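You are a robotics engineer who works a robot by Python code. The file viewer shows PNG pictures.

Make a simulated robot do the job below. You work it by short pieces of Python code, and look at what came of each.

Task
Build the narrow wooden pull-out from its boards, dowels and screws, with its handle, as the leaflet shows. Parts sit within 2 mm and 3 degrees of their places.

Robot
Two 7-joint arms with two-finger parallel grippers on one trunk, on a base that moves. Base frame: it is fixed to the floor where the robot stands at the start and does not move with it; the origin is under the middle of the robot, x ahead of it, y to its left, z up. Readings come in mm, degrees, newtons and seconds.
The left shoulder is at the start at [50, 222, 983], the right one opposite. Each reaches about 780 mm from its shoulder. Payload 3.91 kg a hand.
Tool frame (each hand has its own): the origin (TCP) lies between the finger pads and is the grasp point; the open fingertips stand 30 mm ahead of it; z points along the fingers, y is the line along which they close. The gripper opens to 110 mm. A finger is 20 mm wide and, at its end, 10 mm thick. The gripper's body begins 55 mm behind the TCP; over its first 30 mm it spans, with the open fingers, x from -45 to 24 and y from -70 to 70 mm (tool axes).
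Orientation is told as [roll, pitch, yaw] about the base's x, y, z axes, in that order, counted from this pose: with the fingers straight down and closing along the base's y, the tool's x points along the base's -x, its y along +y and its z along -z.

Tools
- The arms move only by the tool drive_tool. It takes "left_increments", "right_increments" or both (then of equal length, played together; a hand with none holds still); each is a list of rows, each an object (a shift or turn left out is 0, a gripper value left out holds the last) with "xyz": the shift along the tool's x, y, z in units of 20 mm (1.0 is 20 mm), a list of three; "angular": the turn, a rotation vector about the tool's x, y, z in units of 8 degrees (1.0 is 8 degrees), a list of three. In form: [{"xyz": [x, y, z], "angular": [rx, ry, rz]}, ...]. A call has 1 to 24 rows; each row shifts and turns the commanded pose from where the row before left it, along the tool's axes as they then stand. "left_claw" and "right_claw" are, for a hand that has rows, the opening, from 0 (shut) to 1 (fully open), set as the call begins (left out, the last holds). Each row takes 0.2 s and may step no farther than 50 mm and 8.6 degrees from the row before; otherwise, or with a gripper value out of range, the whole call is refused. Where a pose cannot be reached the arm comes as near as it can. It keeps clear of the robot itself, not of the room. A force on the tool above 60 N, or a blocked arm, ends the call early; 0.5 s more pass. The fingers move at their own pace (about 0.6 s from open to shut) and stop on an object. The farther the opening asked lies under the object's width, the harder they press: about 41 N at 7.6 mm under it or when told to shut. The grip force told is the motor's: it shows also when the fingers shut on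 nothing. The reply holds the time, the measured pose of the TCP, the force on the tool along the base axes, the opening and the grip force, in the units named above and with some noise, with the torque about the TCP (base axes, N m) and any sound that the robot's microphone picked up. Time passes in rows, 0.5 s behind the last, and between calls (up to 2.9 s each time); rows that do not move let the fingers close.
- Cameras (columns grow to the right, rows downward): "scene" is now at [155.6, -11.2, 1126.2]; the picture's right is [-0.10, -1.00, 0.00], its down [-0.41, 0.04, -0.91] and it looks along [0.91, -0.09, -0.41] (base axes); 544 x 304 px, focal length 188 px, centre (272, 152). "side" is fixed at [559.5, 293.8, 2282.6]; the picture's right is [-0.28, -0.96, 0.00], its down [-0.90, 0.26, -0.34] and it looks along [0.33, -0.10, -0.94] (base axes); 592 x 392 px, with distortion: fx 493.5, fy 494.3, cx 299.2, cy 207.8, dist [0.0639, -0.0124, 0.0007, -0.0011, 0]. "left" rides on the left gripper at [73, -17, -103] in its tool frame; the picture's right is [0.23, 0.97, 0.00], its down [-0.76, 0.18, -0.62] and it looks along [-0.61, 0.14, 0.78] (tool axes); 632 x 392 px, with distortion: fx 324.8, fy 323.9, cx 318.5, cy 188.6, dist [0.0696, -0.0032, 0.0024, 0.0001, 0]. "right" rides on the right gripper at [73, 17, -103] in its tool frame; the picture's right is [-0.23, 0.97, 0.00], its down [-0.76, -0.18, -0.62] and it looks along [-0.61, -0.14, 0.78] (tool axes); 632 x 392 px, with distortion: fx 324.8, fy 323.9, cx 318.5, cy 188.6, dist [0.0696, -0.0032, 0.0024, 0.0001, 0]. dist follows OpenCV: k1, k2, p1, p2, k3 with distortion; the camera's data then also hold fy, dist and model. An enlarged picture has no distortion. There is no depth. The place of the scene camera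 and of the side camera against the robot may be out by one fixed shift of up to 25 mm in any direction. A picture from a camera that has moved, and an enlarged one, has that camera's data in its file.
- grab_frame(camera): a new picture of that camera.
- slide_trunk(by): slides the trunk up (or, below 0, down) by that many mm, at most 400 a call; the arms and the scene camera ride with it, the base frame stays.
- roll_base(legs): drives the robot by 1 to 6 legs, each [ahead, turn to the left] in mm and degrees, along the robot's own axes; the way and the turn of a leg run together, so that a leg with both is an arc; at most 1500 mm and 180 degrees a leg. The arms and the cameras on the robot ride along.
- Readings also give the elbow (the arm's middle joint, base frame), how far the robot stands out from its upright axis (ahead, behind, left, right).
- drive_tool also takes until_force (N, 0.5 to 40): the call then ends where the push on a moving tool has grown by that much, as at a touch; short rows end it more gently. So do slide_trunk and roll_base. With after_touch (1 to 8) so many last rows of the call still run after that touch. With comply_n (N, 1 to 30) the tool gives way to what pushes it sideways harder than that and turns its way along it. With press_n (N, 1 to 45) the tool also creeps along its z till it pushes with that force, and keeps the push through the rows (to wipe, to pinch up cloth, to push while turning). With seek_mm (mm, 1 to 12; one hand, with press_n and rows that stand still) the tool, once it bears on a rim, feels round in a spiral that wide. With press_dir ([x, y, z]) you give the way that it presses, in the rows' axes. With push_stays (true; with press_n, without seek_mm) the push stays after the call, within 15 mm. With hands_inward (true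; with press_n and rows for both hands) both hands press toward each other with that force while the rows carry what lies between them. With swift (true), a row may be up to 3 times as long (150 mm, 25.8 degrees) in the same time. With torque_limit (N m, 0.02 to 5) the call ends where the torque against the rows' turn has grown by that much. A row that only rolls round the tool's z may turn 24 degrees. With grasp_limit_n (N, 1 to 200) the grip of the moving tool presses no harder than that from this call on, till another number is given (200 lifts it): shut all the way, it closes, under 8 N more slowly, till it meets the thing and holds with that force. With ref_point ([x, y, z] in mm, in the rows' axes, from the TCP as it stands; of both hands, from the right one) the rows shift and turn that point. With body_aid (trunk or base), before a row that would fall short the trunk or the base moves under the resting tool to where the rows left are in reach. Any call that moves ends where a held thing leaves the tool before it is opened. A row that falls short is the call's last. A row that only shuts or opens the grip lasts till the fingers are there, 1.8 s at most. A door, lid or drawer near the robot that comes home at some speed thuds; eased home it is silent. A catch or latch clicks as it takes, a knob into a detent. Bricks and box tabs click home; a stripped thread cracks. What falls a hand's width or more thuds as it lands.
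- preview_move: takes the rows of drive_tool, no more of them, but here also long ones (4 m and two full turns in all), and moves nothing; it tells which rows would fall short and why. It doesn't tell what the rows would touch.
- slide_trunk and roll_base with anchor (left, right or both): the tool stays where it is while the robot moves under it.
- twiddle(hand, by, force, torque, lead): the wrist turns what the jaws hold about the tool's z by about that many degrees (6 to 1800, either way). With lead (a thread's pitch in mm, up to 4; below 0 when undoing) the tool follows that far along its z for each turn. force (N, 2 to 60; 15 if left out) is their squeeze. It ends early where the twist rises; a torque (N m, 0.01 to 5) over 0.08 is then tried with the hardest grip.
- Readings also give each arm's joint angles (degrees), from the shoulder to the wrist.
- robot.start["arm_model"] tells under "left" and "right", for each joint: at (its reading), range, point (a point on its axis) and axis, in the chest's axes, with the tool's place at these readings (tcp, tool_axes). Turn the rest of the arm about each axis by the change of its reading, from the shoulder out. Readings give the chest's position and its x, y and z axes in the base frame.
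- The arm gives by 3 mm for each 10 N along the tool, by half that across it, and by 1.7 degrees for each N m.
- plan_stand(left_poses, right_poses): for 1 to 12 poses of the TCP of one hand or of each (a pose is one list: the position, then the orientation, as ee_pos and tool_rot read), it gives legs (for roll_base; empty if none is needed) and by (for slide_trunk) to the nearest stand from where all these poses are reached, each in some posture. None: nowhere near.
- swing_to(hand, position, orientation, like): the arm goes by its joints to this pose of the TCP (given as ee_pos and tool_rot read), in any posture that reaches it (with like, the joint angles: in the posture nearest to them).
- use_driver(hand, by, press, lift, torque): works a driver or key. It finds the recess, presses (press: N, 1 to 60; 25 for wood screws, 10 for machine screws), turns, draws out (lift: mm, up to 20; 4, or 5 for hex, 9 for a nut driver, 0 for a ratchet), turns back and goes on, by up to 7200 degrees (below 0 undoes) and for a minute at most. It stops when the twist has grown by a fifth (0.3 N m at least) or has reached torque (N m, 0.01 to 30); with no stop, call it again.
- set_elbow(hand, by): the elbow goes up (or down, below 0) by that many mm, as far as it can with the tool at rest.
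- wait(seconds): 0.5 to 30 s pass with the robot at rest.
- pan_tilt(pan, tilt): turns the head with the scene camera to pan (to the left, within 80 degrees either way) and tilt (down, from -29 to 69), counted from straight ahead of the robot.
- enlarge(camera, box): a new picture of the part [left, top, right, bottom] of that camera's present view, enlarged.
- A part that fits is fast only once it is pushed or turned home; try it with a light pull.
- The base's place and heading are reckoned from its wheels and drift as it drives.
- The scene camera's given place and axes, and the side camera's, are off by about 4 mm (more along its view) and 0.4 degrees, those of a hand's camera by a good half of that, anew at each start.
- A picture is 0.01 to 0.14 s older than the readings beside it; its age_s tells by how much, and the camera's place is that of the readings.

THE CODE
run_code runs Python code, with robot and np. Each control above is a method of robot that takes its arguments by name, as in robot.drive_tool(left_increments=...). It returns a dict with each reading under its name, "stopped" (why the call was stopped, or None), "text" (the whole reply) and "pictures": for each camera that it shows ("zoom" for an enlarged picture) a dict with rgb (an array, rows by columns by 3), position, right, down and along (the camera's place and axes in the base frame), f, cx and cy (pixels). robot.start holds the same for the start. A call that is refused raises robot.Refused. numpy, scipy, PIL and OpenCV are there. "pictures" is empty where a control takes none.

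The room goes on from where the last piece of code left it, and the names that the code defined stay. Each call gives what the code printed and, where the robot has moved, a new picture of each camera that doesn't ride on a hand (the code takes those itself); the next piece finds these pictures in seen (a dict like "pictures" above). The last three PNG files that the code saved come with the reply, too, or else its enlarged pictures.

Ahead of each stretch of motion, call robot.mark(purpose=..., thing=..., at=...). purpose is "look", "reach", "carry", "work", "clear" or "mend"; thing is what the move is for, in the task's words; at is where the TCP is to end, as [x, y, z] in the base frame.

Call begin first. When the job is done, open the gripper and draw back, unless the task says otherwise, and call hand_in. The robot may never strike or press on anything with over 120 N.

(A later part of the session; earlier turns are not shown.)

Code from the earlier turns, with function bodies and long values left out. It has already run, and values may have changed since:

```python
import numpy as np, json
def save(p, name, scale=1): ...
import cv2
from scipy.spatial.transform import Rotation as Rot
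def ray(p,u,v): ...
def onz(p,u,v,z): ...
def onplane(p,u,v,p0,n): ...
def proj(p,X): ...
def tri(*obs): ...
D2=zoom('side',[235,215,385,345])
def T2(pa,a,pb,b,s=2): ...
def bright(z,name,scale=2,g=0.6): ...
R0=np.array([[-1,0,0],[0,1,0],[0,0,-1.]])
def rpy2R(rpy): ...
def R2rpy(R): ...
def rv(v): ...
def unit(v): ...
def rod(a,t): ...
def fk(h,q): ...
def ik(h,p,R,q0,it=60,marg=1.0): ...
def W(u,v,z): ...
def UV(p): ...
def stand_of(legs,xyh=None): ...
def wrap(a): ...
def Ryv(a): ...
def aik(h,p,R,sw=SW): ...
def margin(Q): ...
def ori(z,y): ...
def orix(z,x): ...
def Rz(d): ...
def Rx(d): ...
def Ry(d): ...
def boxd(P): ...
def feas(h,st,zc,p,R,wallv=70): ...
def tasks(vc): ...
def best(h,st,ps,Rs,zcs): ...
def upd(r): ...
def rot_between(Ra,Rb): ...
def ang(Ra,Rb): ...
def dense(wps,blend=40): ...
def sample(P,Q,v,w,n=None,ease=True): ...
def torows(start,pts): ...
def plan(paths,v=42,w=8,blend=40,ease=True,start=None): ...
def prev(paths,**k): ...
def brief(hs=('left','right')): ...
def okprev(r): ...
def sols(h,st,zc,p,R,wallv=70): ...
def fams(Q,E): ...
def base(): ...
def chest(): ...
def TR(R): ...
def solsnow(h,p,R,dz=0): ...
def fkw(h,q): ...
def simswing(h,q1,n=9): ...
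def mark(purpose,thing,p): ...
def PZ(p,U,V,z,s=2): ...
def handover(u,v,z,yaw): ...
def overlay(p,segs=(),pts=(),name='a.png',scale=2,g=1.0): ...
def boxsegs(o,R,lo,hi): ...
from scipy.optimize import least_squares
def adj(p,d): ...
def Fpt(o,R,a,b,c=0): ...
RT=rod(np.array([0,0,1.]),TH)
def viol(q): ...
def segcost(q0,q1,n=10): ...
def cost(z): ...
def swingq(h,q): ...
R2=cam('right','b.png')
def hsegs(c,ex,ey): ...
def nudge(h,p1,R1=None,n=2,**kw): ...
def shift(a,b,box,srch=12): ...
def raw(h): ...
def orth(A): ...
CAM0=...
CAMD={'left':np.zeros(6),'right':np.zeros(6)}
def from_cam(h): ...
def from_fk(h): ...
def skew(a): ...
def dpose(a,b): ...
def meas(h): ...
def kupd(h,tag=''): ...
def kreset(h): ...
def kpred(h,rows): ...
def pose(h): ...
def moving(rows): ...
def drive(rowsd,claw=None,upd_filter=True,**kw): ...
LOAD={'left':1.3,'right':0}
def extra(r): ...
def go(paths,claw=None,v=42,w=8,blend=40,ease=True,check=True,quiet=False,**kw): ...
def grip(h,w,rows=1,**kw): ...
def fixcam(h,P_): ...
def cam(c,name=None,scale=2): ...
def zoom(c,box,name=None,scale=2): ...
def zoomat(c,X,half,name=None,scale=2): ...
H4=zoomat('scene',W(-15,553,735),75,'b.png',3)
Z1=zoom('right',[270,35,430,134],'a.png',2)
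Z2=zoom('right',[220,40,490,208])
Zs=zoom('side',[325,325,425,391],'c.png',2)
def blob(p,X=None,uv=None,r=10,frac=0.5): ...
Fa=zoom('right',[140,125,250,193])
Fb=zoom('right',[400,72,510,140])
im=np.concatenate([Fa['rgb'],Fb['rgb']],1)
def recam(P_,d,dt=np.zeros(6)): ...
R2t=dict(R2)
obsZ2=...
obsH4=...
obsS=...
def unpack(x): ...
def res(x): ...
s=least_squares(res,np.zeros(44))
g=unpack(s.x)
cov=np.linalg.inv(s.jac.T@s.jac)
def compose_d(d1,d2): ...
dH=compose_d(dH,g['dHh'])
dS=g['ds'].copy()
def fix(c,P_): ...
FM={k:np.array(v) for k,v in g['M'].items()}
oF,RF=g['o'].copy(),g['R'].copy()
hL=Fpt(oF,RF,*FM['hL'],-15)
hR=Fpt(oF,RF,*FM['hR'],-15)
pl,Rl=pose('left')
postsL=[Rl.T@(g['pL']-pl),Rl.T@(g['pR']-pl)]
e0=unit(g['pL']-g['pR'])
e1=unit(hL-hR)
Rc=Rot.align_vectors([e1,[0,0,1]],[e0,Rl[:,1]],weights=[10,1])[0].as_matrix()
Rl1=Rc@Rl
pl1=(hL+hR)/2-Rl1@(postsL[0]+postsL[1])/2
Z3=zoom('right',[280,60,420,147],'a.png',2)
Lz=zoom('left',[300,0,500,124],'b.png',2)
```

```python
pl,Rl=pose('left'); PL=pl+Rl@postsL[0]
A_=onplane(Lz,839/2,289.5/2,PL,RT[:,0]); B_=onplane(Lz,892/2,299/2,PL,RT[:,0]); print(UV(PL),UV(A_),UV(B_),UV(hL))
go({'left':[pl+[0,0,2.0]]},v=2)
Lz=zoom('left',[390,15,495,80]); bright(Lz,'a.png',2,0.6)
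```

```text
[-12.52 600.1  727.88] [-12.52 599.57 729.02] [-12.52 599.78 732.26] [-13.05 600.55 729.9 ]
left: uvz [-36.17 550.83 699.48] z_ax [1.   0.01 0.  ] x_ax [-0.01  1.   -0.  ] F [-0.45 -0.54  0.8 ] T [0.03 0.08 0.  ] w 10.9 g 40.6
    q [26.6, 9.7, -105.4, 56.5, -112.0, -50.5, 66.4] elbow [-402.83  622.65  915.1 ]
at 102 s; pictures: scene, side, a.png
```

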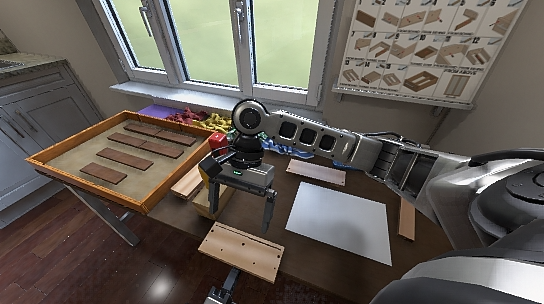

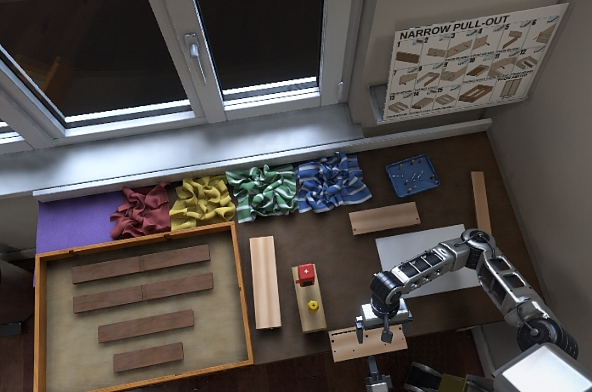

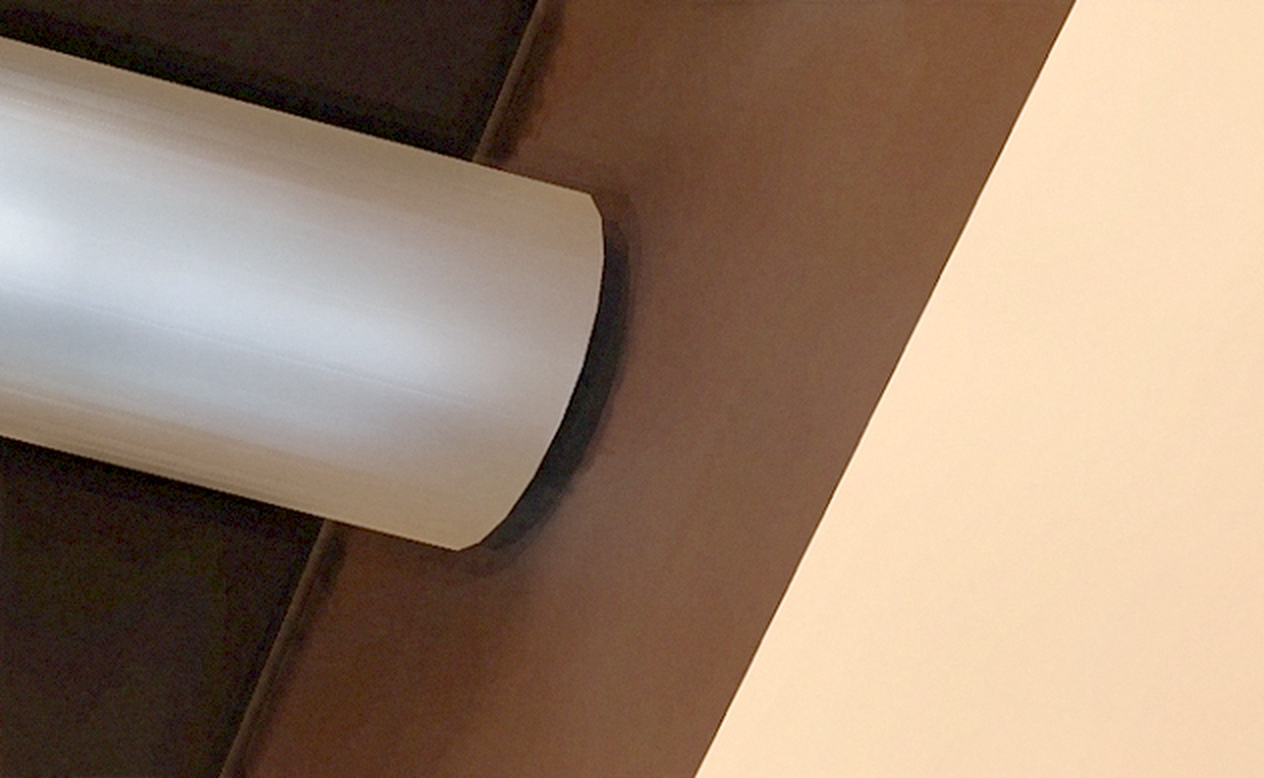

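```python
pl,Rl=pose('left')
go({'left':[pl+[0,0,1.2]]},v=2,quiet=True)
Lz2=zoom('left',[390,15,495,80]); bright(Lz2,'a.png',2,0.6)
Z4=zoom('right',[280,60,420,147],'b.png',2)
print(shift(Z3,Z4,(60,215,110,260)),shift(Z3,Z4,(510,115,560,160)))
Hd=zoomat('scene',W(195,709,870),45,'c.png',2)
```

```text
(array([0., 0.]), 0.9950746297836304) (array([-0.25,  0.  ]), 0.9967631101608276)
at 103 s; pictures: scene, side, a.png, b.png, c.png
```

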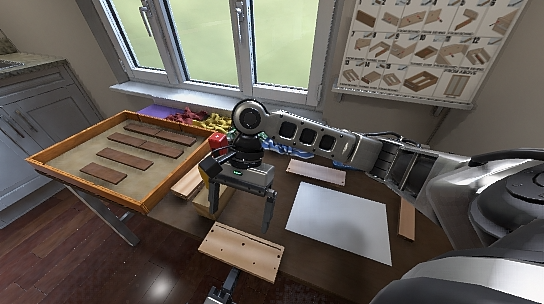

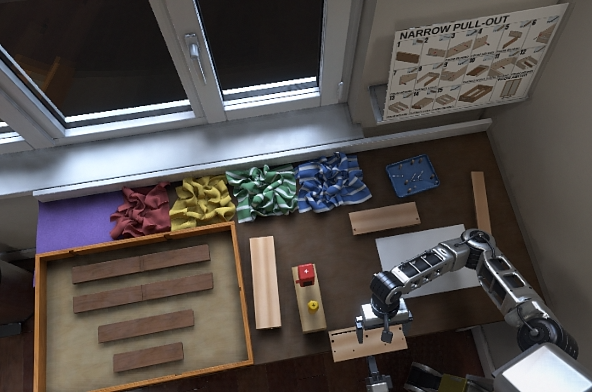

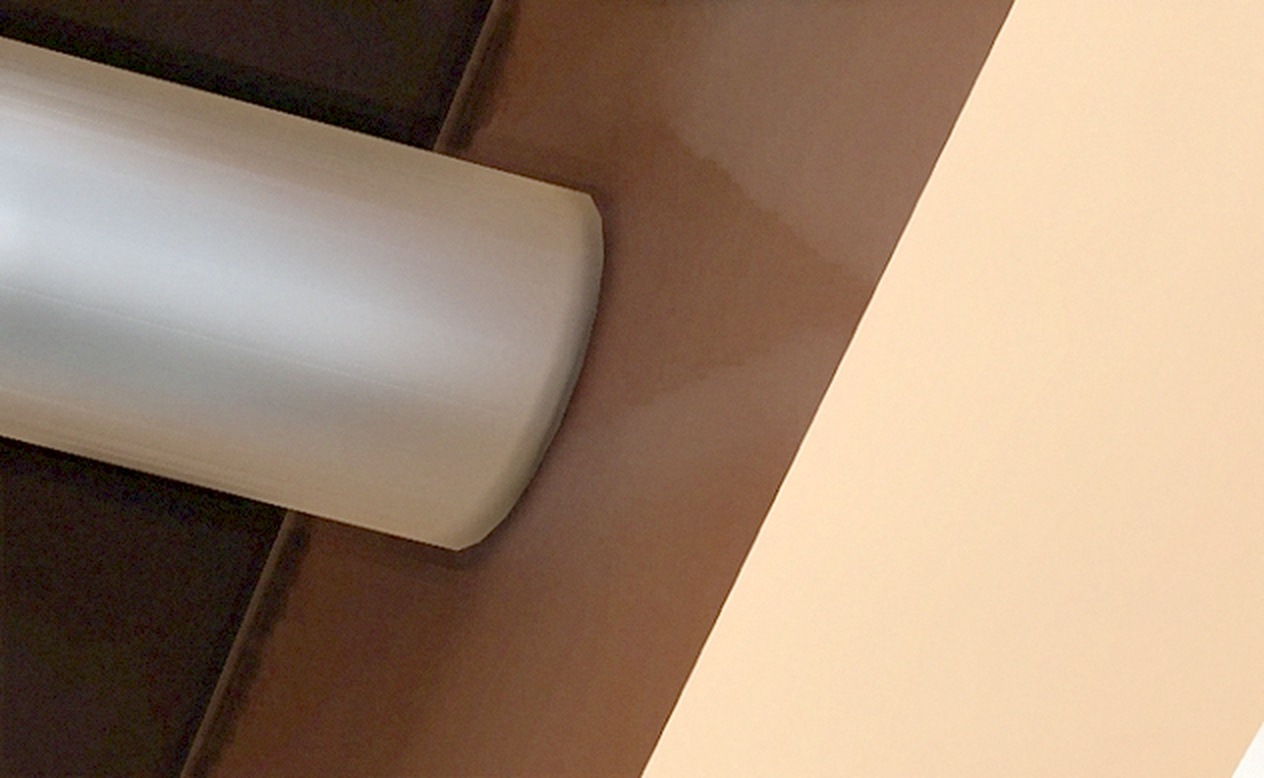

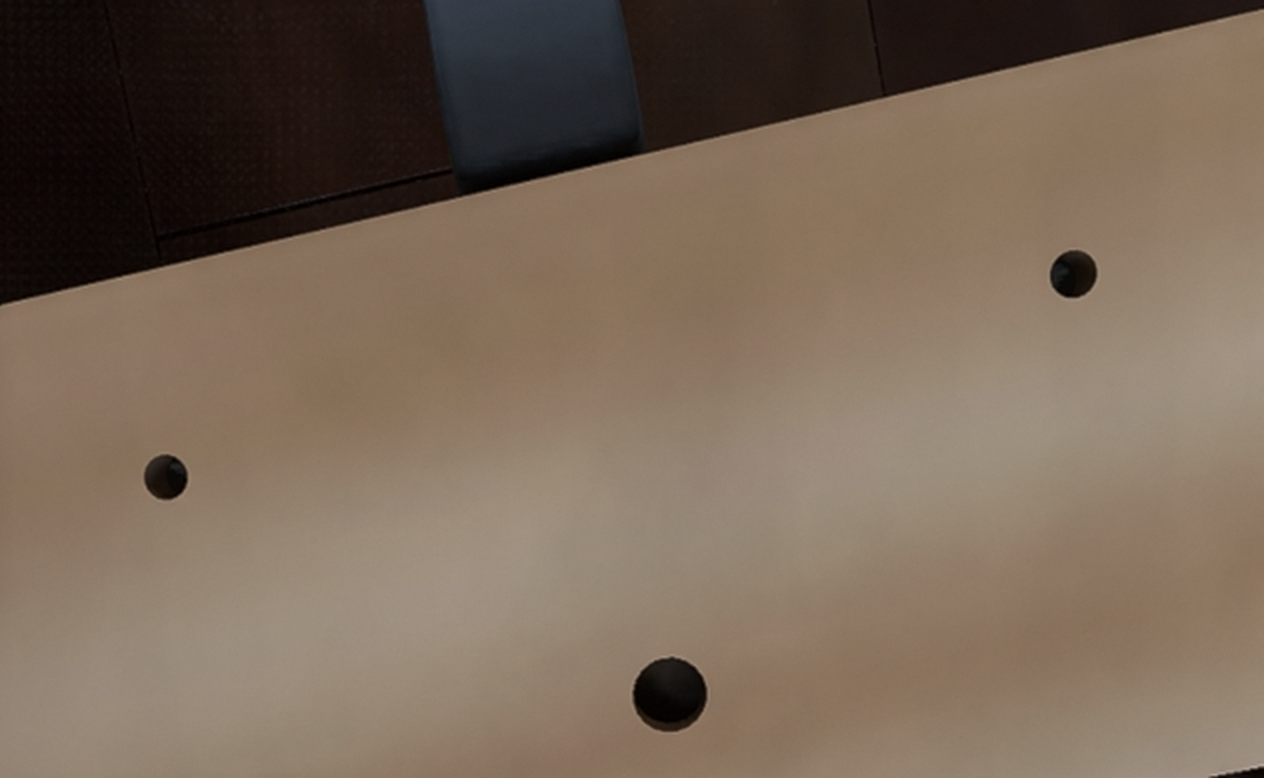

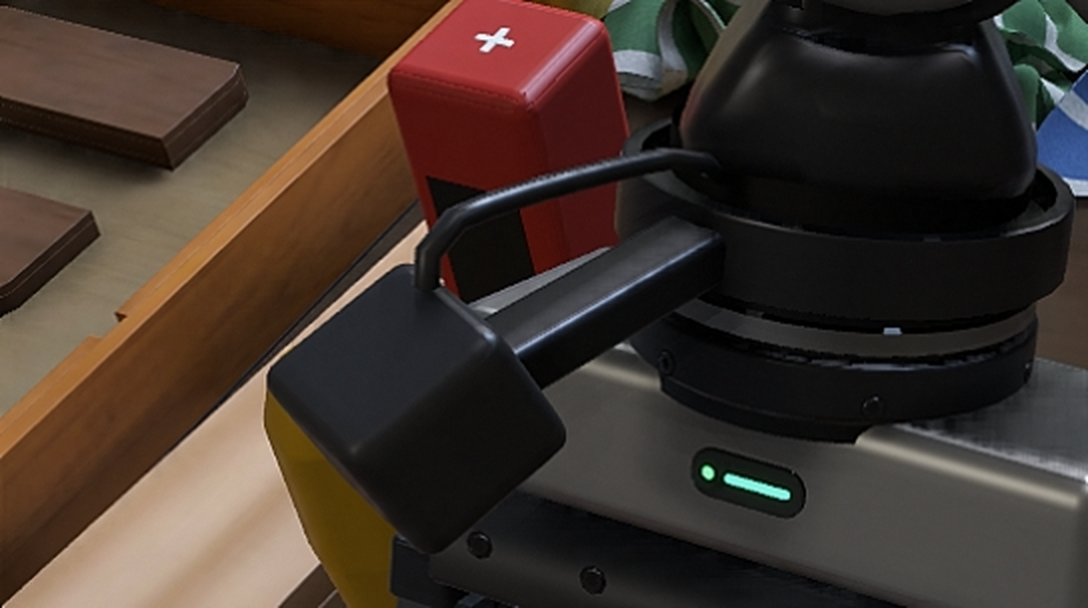

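```python
X,e=tri((Hd,494/2,40/2),(adj(D2,dS),569/2,343/2)); print(UV(X),e)
Rd=TR(Rz(90)@R0)
mark('reach','electric driver',W(198,709,908))
go({'right':[(W(110,590,1010),TR(orix([-0.15,0,-1],[-0.6,-0.8,0]))),(W(197,700,1020),Rd)]},claw={'right':64})
E1=cam('right','a.png'); E1z=zoomat('right',X-[0,0,25],110,'b.png')
```

```text
[197.2  707.77 954.89] [0.52, 0.52]
right: uvz [ 197.15  699.57 1017.96] z_ax [-0. -0. -1.] x_ax [-0. -1.  0.] F [ 0.23 -0.28  0.1 ] T [-0.01 -0.03 -0.02] w 63.9 g 0.0
    q [83.8, 25.2, -70.9, 58.1, 76.6, -101.2, -3.4] elbow [ 160.6   418.27 1158.1 ]
at 106 s; pictures: scene, side, a.png, b.png
```

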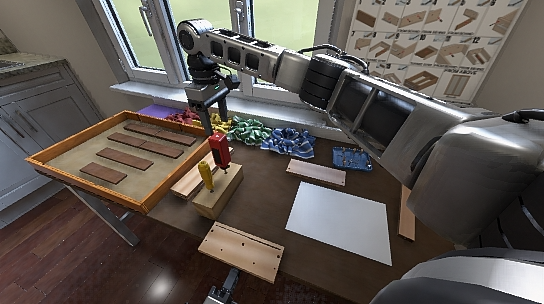

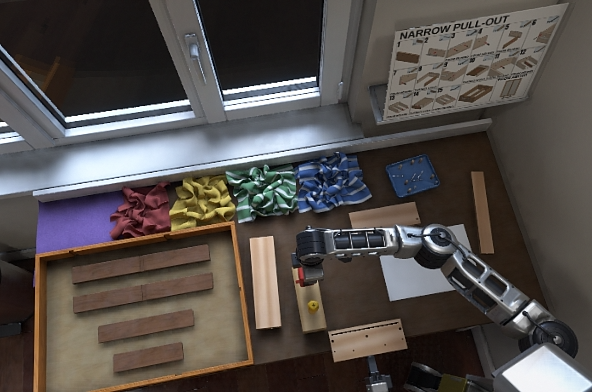

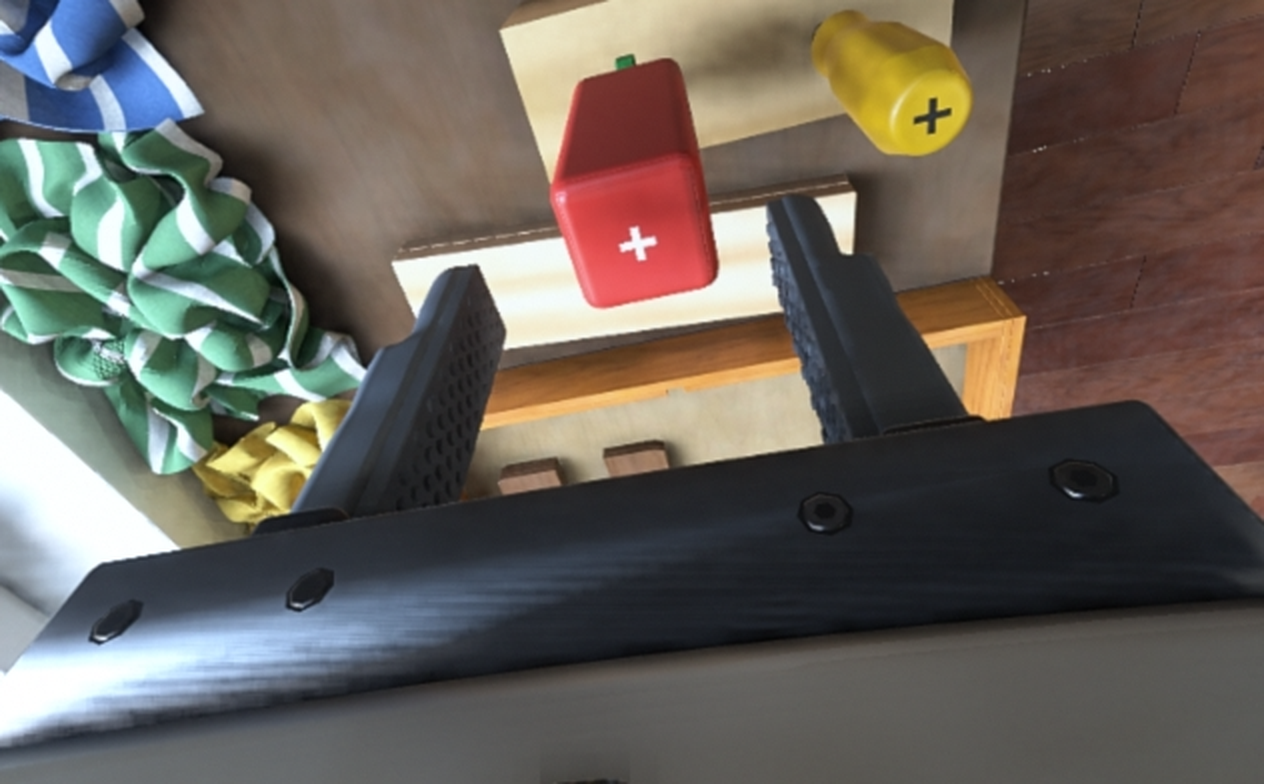

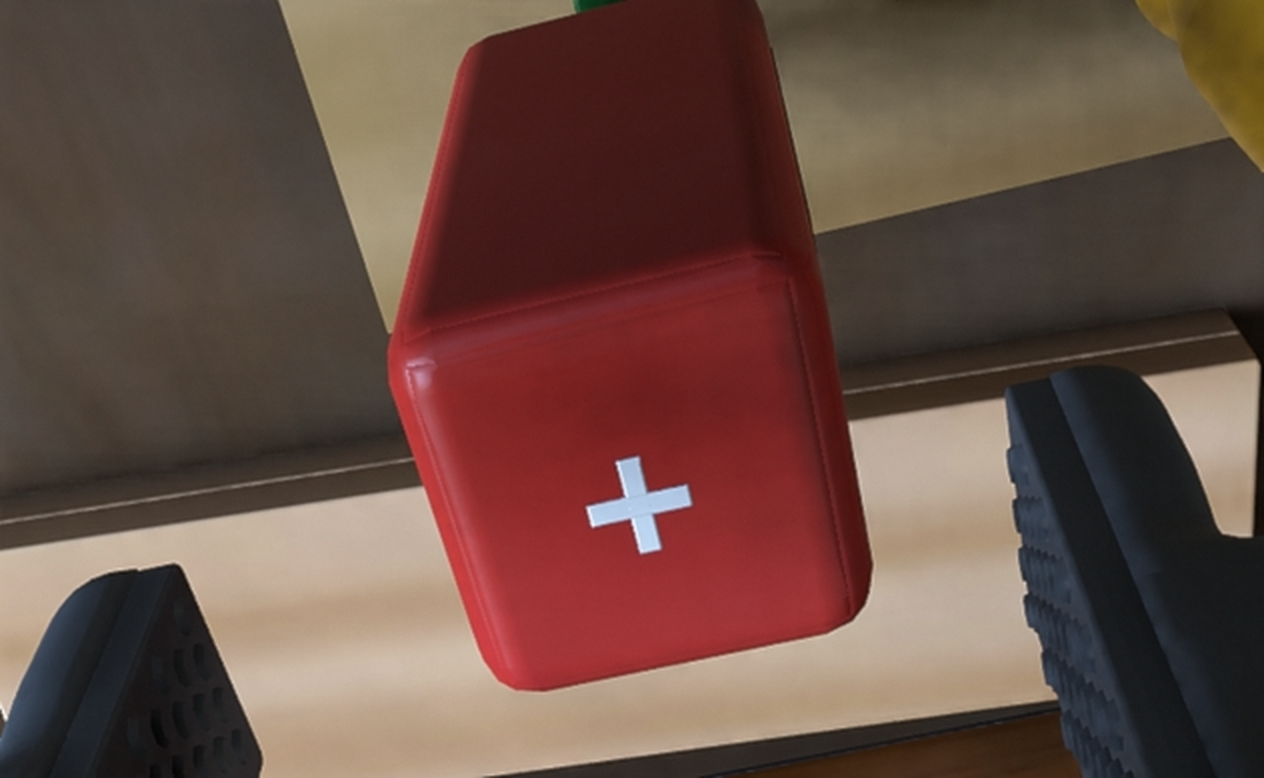

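```python
X,e=tri((Hd,494/2,40/2),(E1z,639/2,505/2)); print('top',UV(X),e); zt=X[2]
a=PZ(E1z,589,516,zt); b=PZ(E1z,690,495,zt); print(a,b,np.degrees(np.arctan2(*(a-b)[[1,0]])))
a=PZ(E1z,545,690,zt-1); b=PZ(E1z,820,634,zt-1); print(a,b,np.degrees(np.arctan2(*(a-b)[[1,0]])))
Hd2=zoomat('scene',W(195,709,870),45,'a.png',3)
print('sides',PZ(E1,392,263,760),PZ(E1,856,191,760),'block',PZ(E1,500,30,800),PZ(E1z,390,330,800),PZ(E1z,820,234,800),PZ(E1z,1230,138,800),'yellow',PZ(E1,932,115,924),'edge',PZ(E1,1022,20,730),PZ(E1,992,260,730))
```

```text
top [197.1  708.18 955.43] [0.98, 0.98]
[201.74 709.23 955.43] [191.74 709.26 955.43] -0.21200908579438918
[211.16 728.01 954.43] [182.14 727.85 954.43] 0.3118761470121149
sides [369.22 783.64 760.  ] [ 90.46 800.98 760.  ] block [250.05 672.62 800.  ] [249.47 741.99 800.  ] [172.79 742.43 800.  ] [104.08 742.11 800.  ] yellow [109.14 704.77 924.  ] edge [ -0.07 742.03 730.  ] [ -1.29 884.42 730.  ]
at 106 s; pictures: a.png
```

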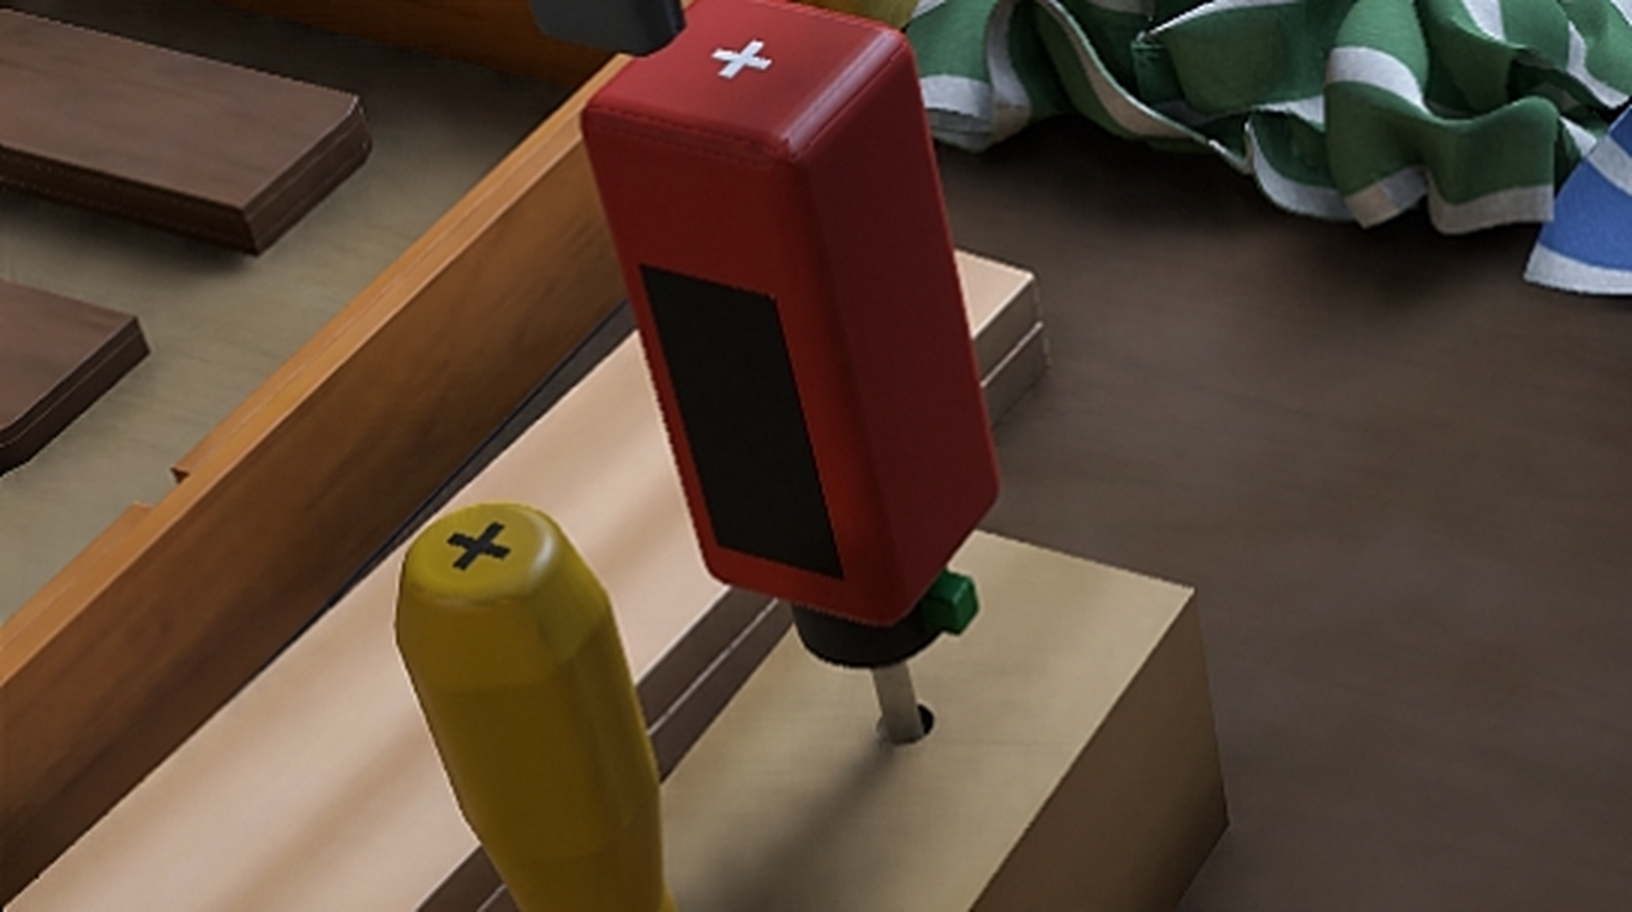

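```python
hole=PZ(Hd2,905,723,800,3); print('hole',hole,'bit',PZ(Hd2,904,728,800,3), 'top',PZ(Hd2,741,59,955.4,3))
top=np.array([197.1,708.2,955.4]); bit=PZ(Hd2,904,728,800,3)
ax=unit(bit-top); print(ax)
Rd=TR(orix(ax,[0,-1,0])); Pd=W(*(top+ax*48))
go({'right':[(Pd-Rd[:,2]*85,Rd),(Pd,Rd)]},v=25,blend=15)
grip('right',0)
Ez=cam('right','a.png')
```

```text
hole [197.56 704.94 800.  ] bit [196.35 704.43 800.  ] top [197.24 707.02 955.4 ]
[-0.   -0.02 -1.  ]
right: uvz [197.19 707.57 907.5 ] z_ax [-0.01 -0.02 -1.  ] x_ax [ 0.   -1.    0.02] F [-0.03  0.3  -0.8 ] T [-0.01 -0.03 -0.03] w 63.9 g 0.1
    q [75.0, 21.2, -74.8, 49.9, 73.4, -89.4, -7.1] elbow [ 145.11  429.16 1116.2 ]
right width 41.7 grip 40.9 F [ 0.72 -0.13 -0.1 ] T [-0.03 -0.   -0.02]
at 109 s; pictures: scene, side, a.png
```

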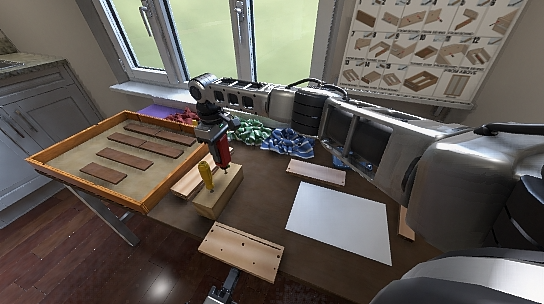

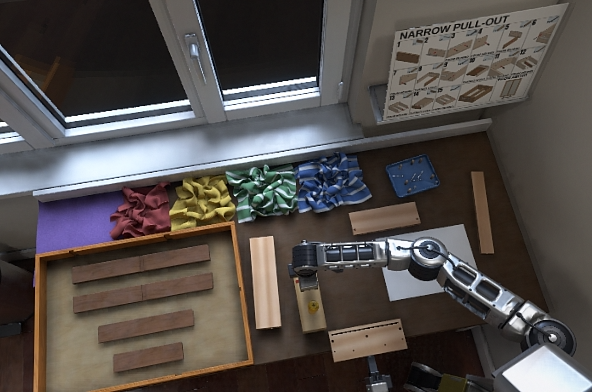

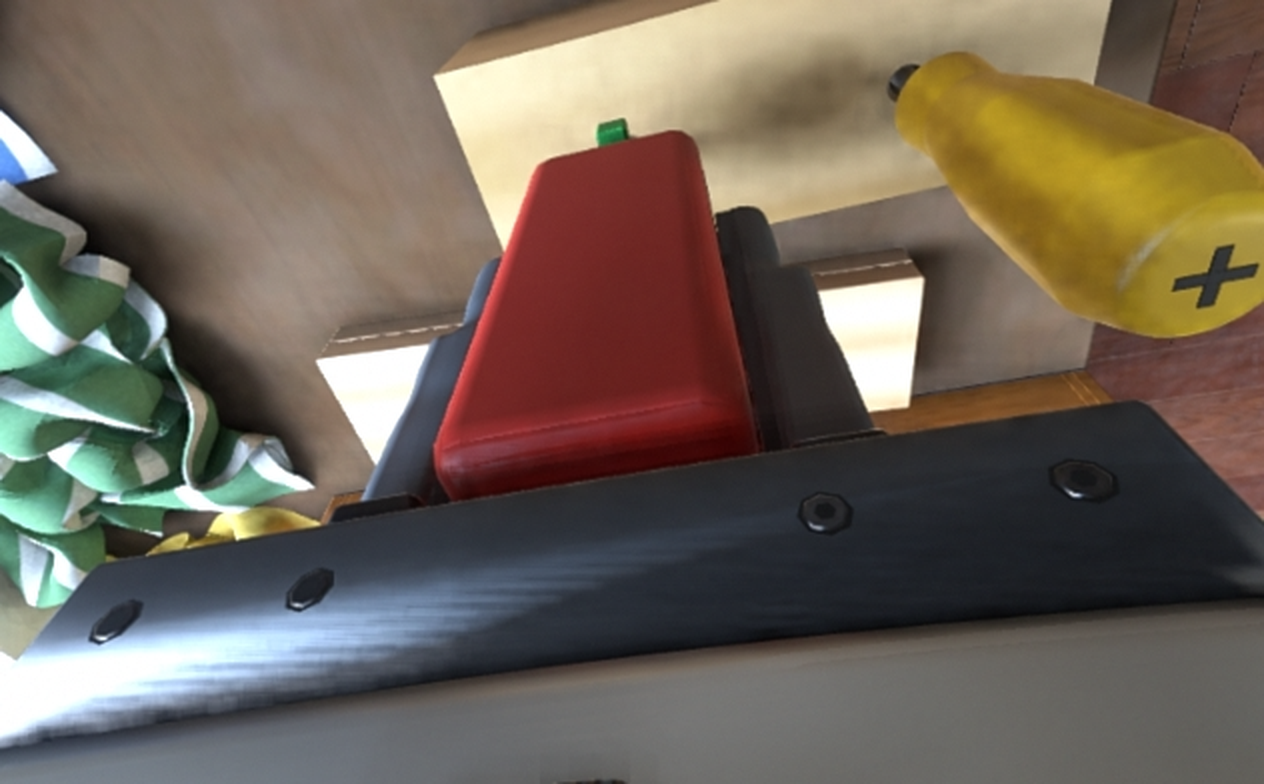

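```python
DRV_HOME=pose('right')
mark('carry','electric driver (to the first handle screw)',W(458,290,930))
LOAD['right']=3
p,R=pose('right')
go({'right':[p-R[:,2]*80,(p-R[:,2]*95+RT@[20,-45,0],TR(Rz(80)@R0))]},v=30,blend=12)
p,R=pose('right')
T1=zoomat('scene',p+R@[0,0,130],45,'a.png',3); T1r=zoomat('right',p+R@[0,0,160],55,'b.png')
```

```text
right: uvz [ 217.67  664.72 1002.57] z_ax [ 0. -0. -1.] x_ax [-0.17 -0.98  0.  ] F [-0.48 -0.25 -3.2 ] T [-0.02 -0.02  0.  ] w 41.7 g 40.8
    q [81.1, 32.9, -70.9, 66.1, 77.2, -100.0, 6.8] elbow [ 184.9   385.51 1145.9 ]
at 111 s; pictures: scene, side, a.png, b.png
```

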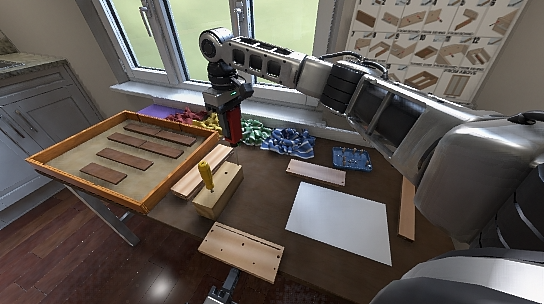

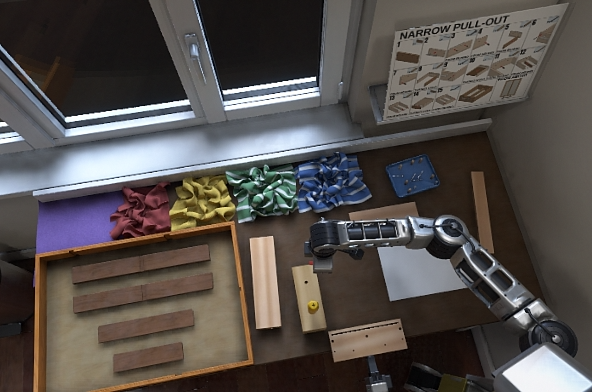

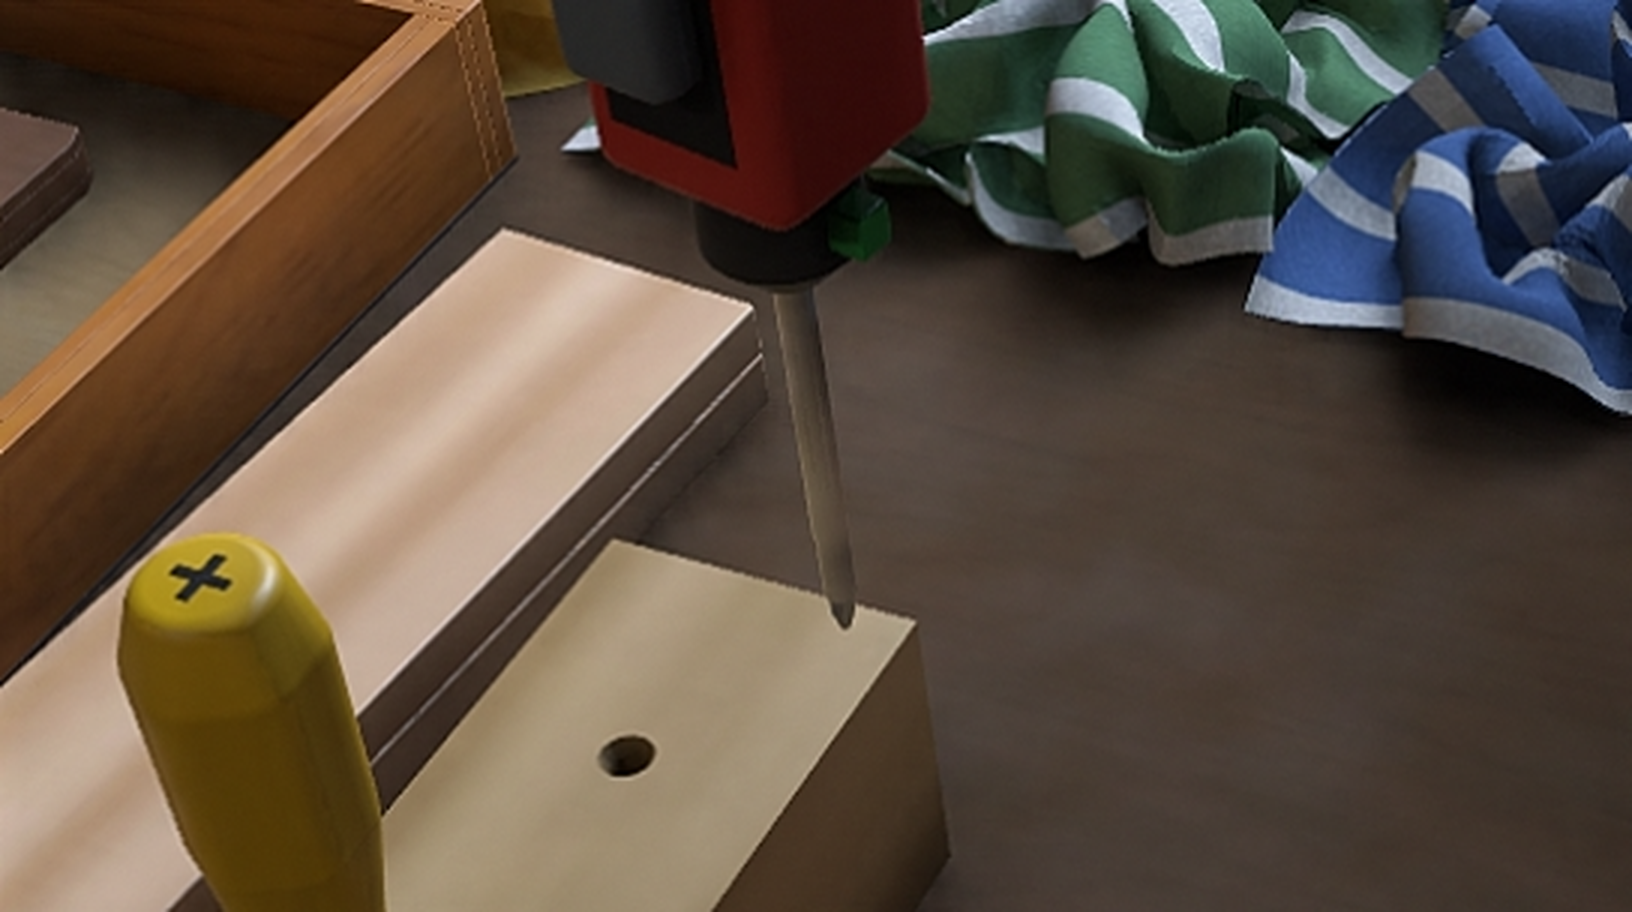

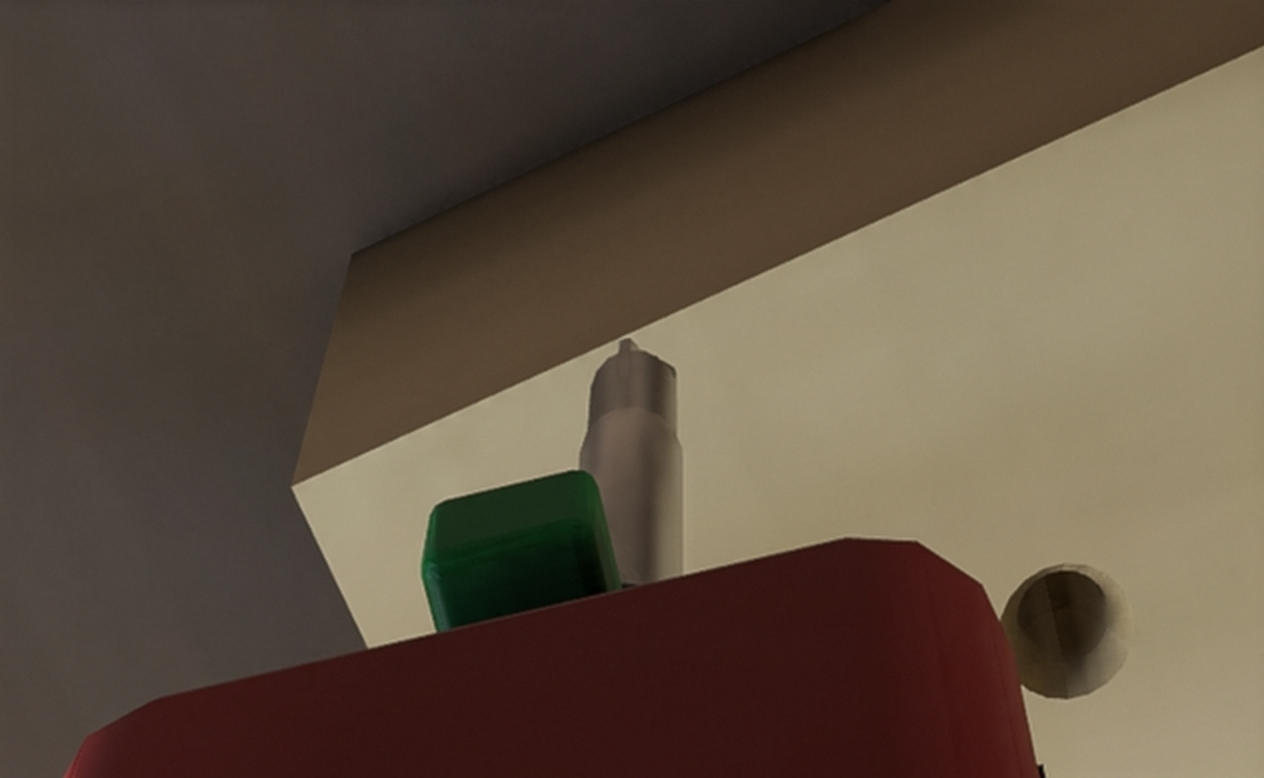

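```python
X,e=tri((T1,845/3,629/3),(T1r,631/2,372/2)); print('tip',R.T@(X-p),e)
for z in (155,160,165,170): print(z,R.T@(onplane(T1r,631/2,372/2,p+R@[0,0,z],R[:,2])-p))
print('hole',PZ(T1,627,756,800,3),PZ(T1r,1067,630,800))
Ht=zoomat('scene',W(495,285,740),45,'a.png',3); St=zoom('side',[370,145,460,205],'b.png',2)
```

```text
tip [ -2.73  -1.52 175.84] [0.82, 0.82]
155 [  2.17   0.48 155.  ]
160 [  0.82   0.11 160.  ]
165 [ -0.52  -0.26 165.  ]
170 [ -1.86  -0.63 170.  ]
hole [197.46 704.61 800.  ] [198.04 706.42 800.  ]
at 111 s; pictures: a.png, b.png
```

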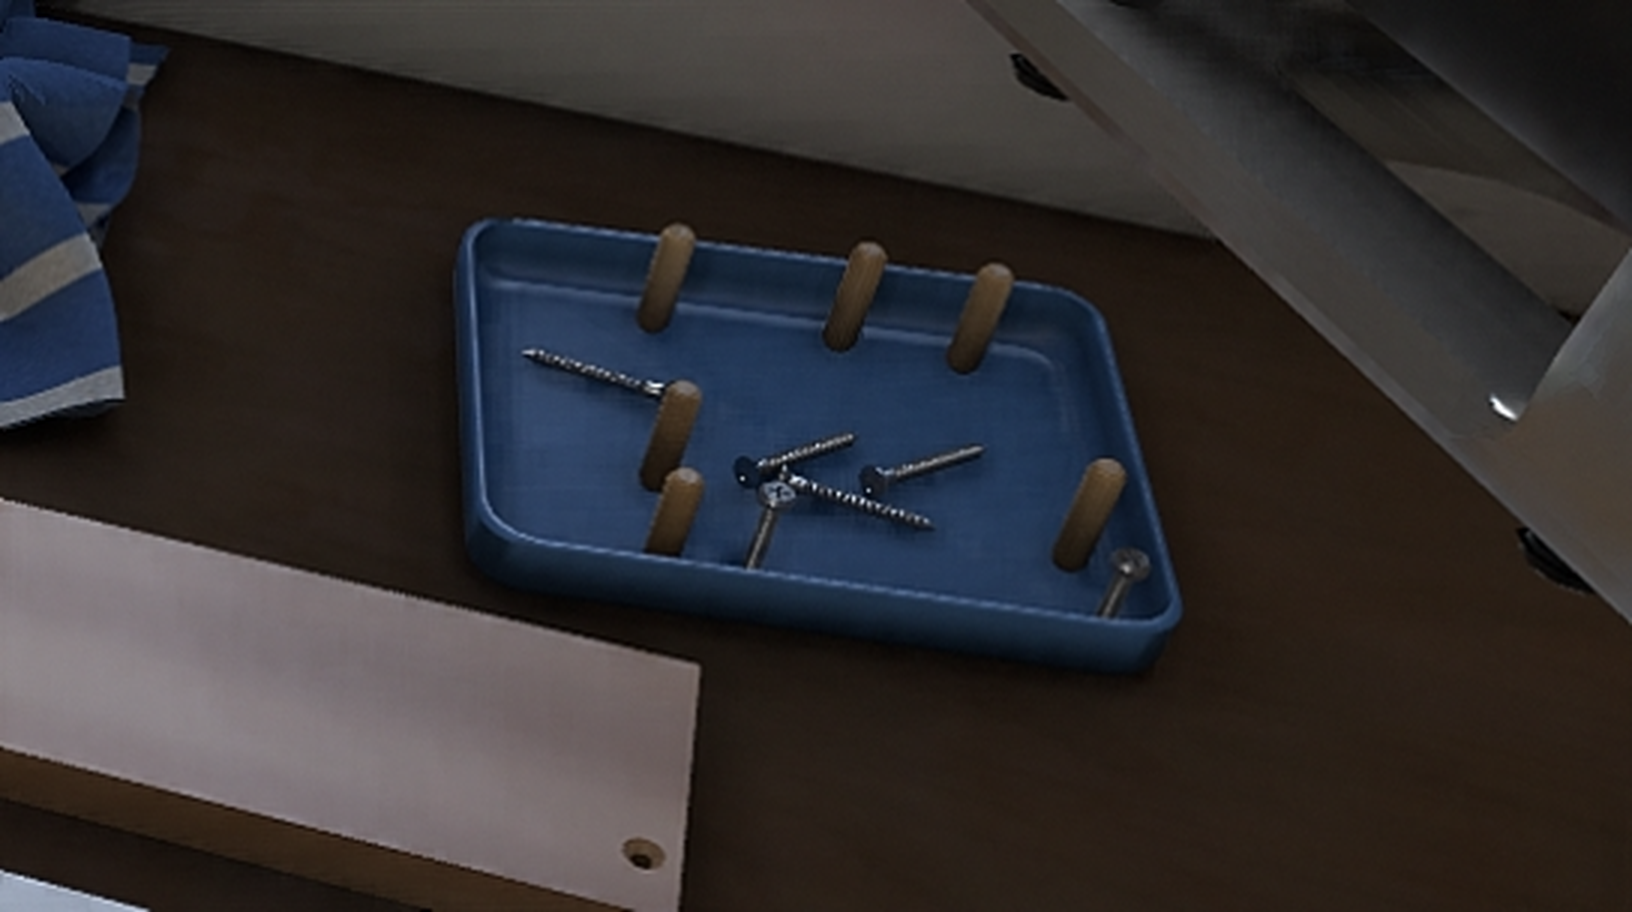

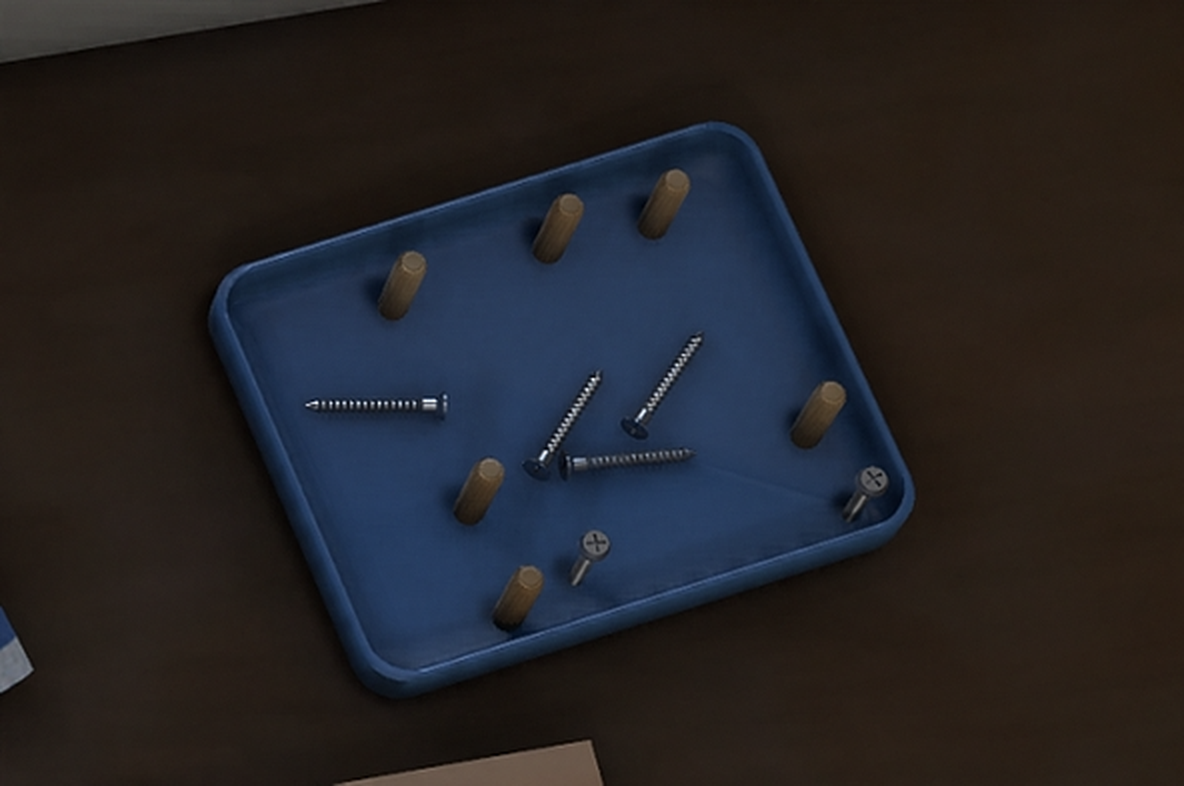

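```python
TP={}
for nm,a,b in [('m1',(776,492),(595,543)),('m2',(1129,563),(872,479)),('d1',(678,233),(412,261)),('d2',(870,252),(571,204)),('d3',(997,274),(677,179)),('d4',(1108,470),(832,391)),('d5',(684,391),(490,468)),('d6',(685,479),(529,576)),
               ('s1tip',(522,352),(305,406)),('s2tip',(857,435),(601,370)),('s2head',(745,470),(537,467)),('s3tip',(985,448),(702,332)),('s3head',(872,482),(634,427)),('s4tip',(937,526),(696,454))]:
    X,e=tri((Ht,a[0]/3,a[1]/3),(St,b[0]/2,b[1]/2)); TP[nm]=X; print(nm,UV(X),e)
TIP=np.array([-1.8,-0.8,173.])
Rm1=TR(Rz(0)@R0)
Pm1=TP['m1']+[0,0,35]-Rm1@TIP
go({'right':[(W(370,470,1010),TR(Rz(35)@R0)),(Pm1+RT@[0,0,10],Rm1),(Pm1,Rm1)]})
p,R=pose('right')
T2r=zoomat('right',p+R@[0,0,190],70,'a.png'); T2=zoomat('scene',TP['m1']+[0,0,25],45,'b.png',3)
```

```text
m1 [456.59 296.39 758.45] [0.18, 0.18]
m2 [462.38 222.82 756.52] [0.24, 0.24]
d1 [537.79 324.37 762.9 ] [0.13, 0.13]
d2 [546.38 280.83 762.95] [0.24, 0.24]
d3 [548.81 252.31 762.55] [0.22, 0.22]
d4 [485.23 228.58 762.33] [0.21, 0.21]
d5 [479.24 318.65 762.62] [0.18, 0.18]
d6 [449.36 316.11 762.26] [0.26, 0.26]
s1tip [514.15 352.65 735.58] [0.0, 0.0]
s2tip [511.04 275.46 735.74] [0.02, 0.02]
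s2head [486.66 299.4  737.95] [0.4, 0.4]
s3tip [517.07 247.11 735.54] [0.05, 0.05]
s3head [493.63 271.71 737.1 ] [0.14, 0.14]
s4tip [484.01 257.44 736.43] [0.16, 0.16]
right: uvz [456.74 297.24 966.82] z_ax [ 0.  0. -1.] x_ax [-1.  0. -0.] F [ 0.55  0.55 -2.3 ] T [-0.03 -0.   -0.02] w 41.7 g 40.9
    q [69.8, 75.8, -65.9, 52.4, 83.4, -90.4, 31.6] elbow [ 201.58  164.4  1158.6 ]
at 114 s; pictures: scene, side, a.png, b.png
```

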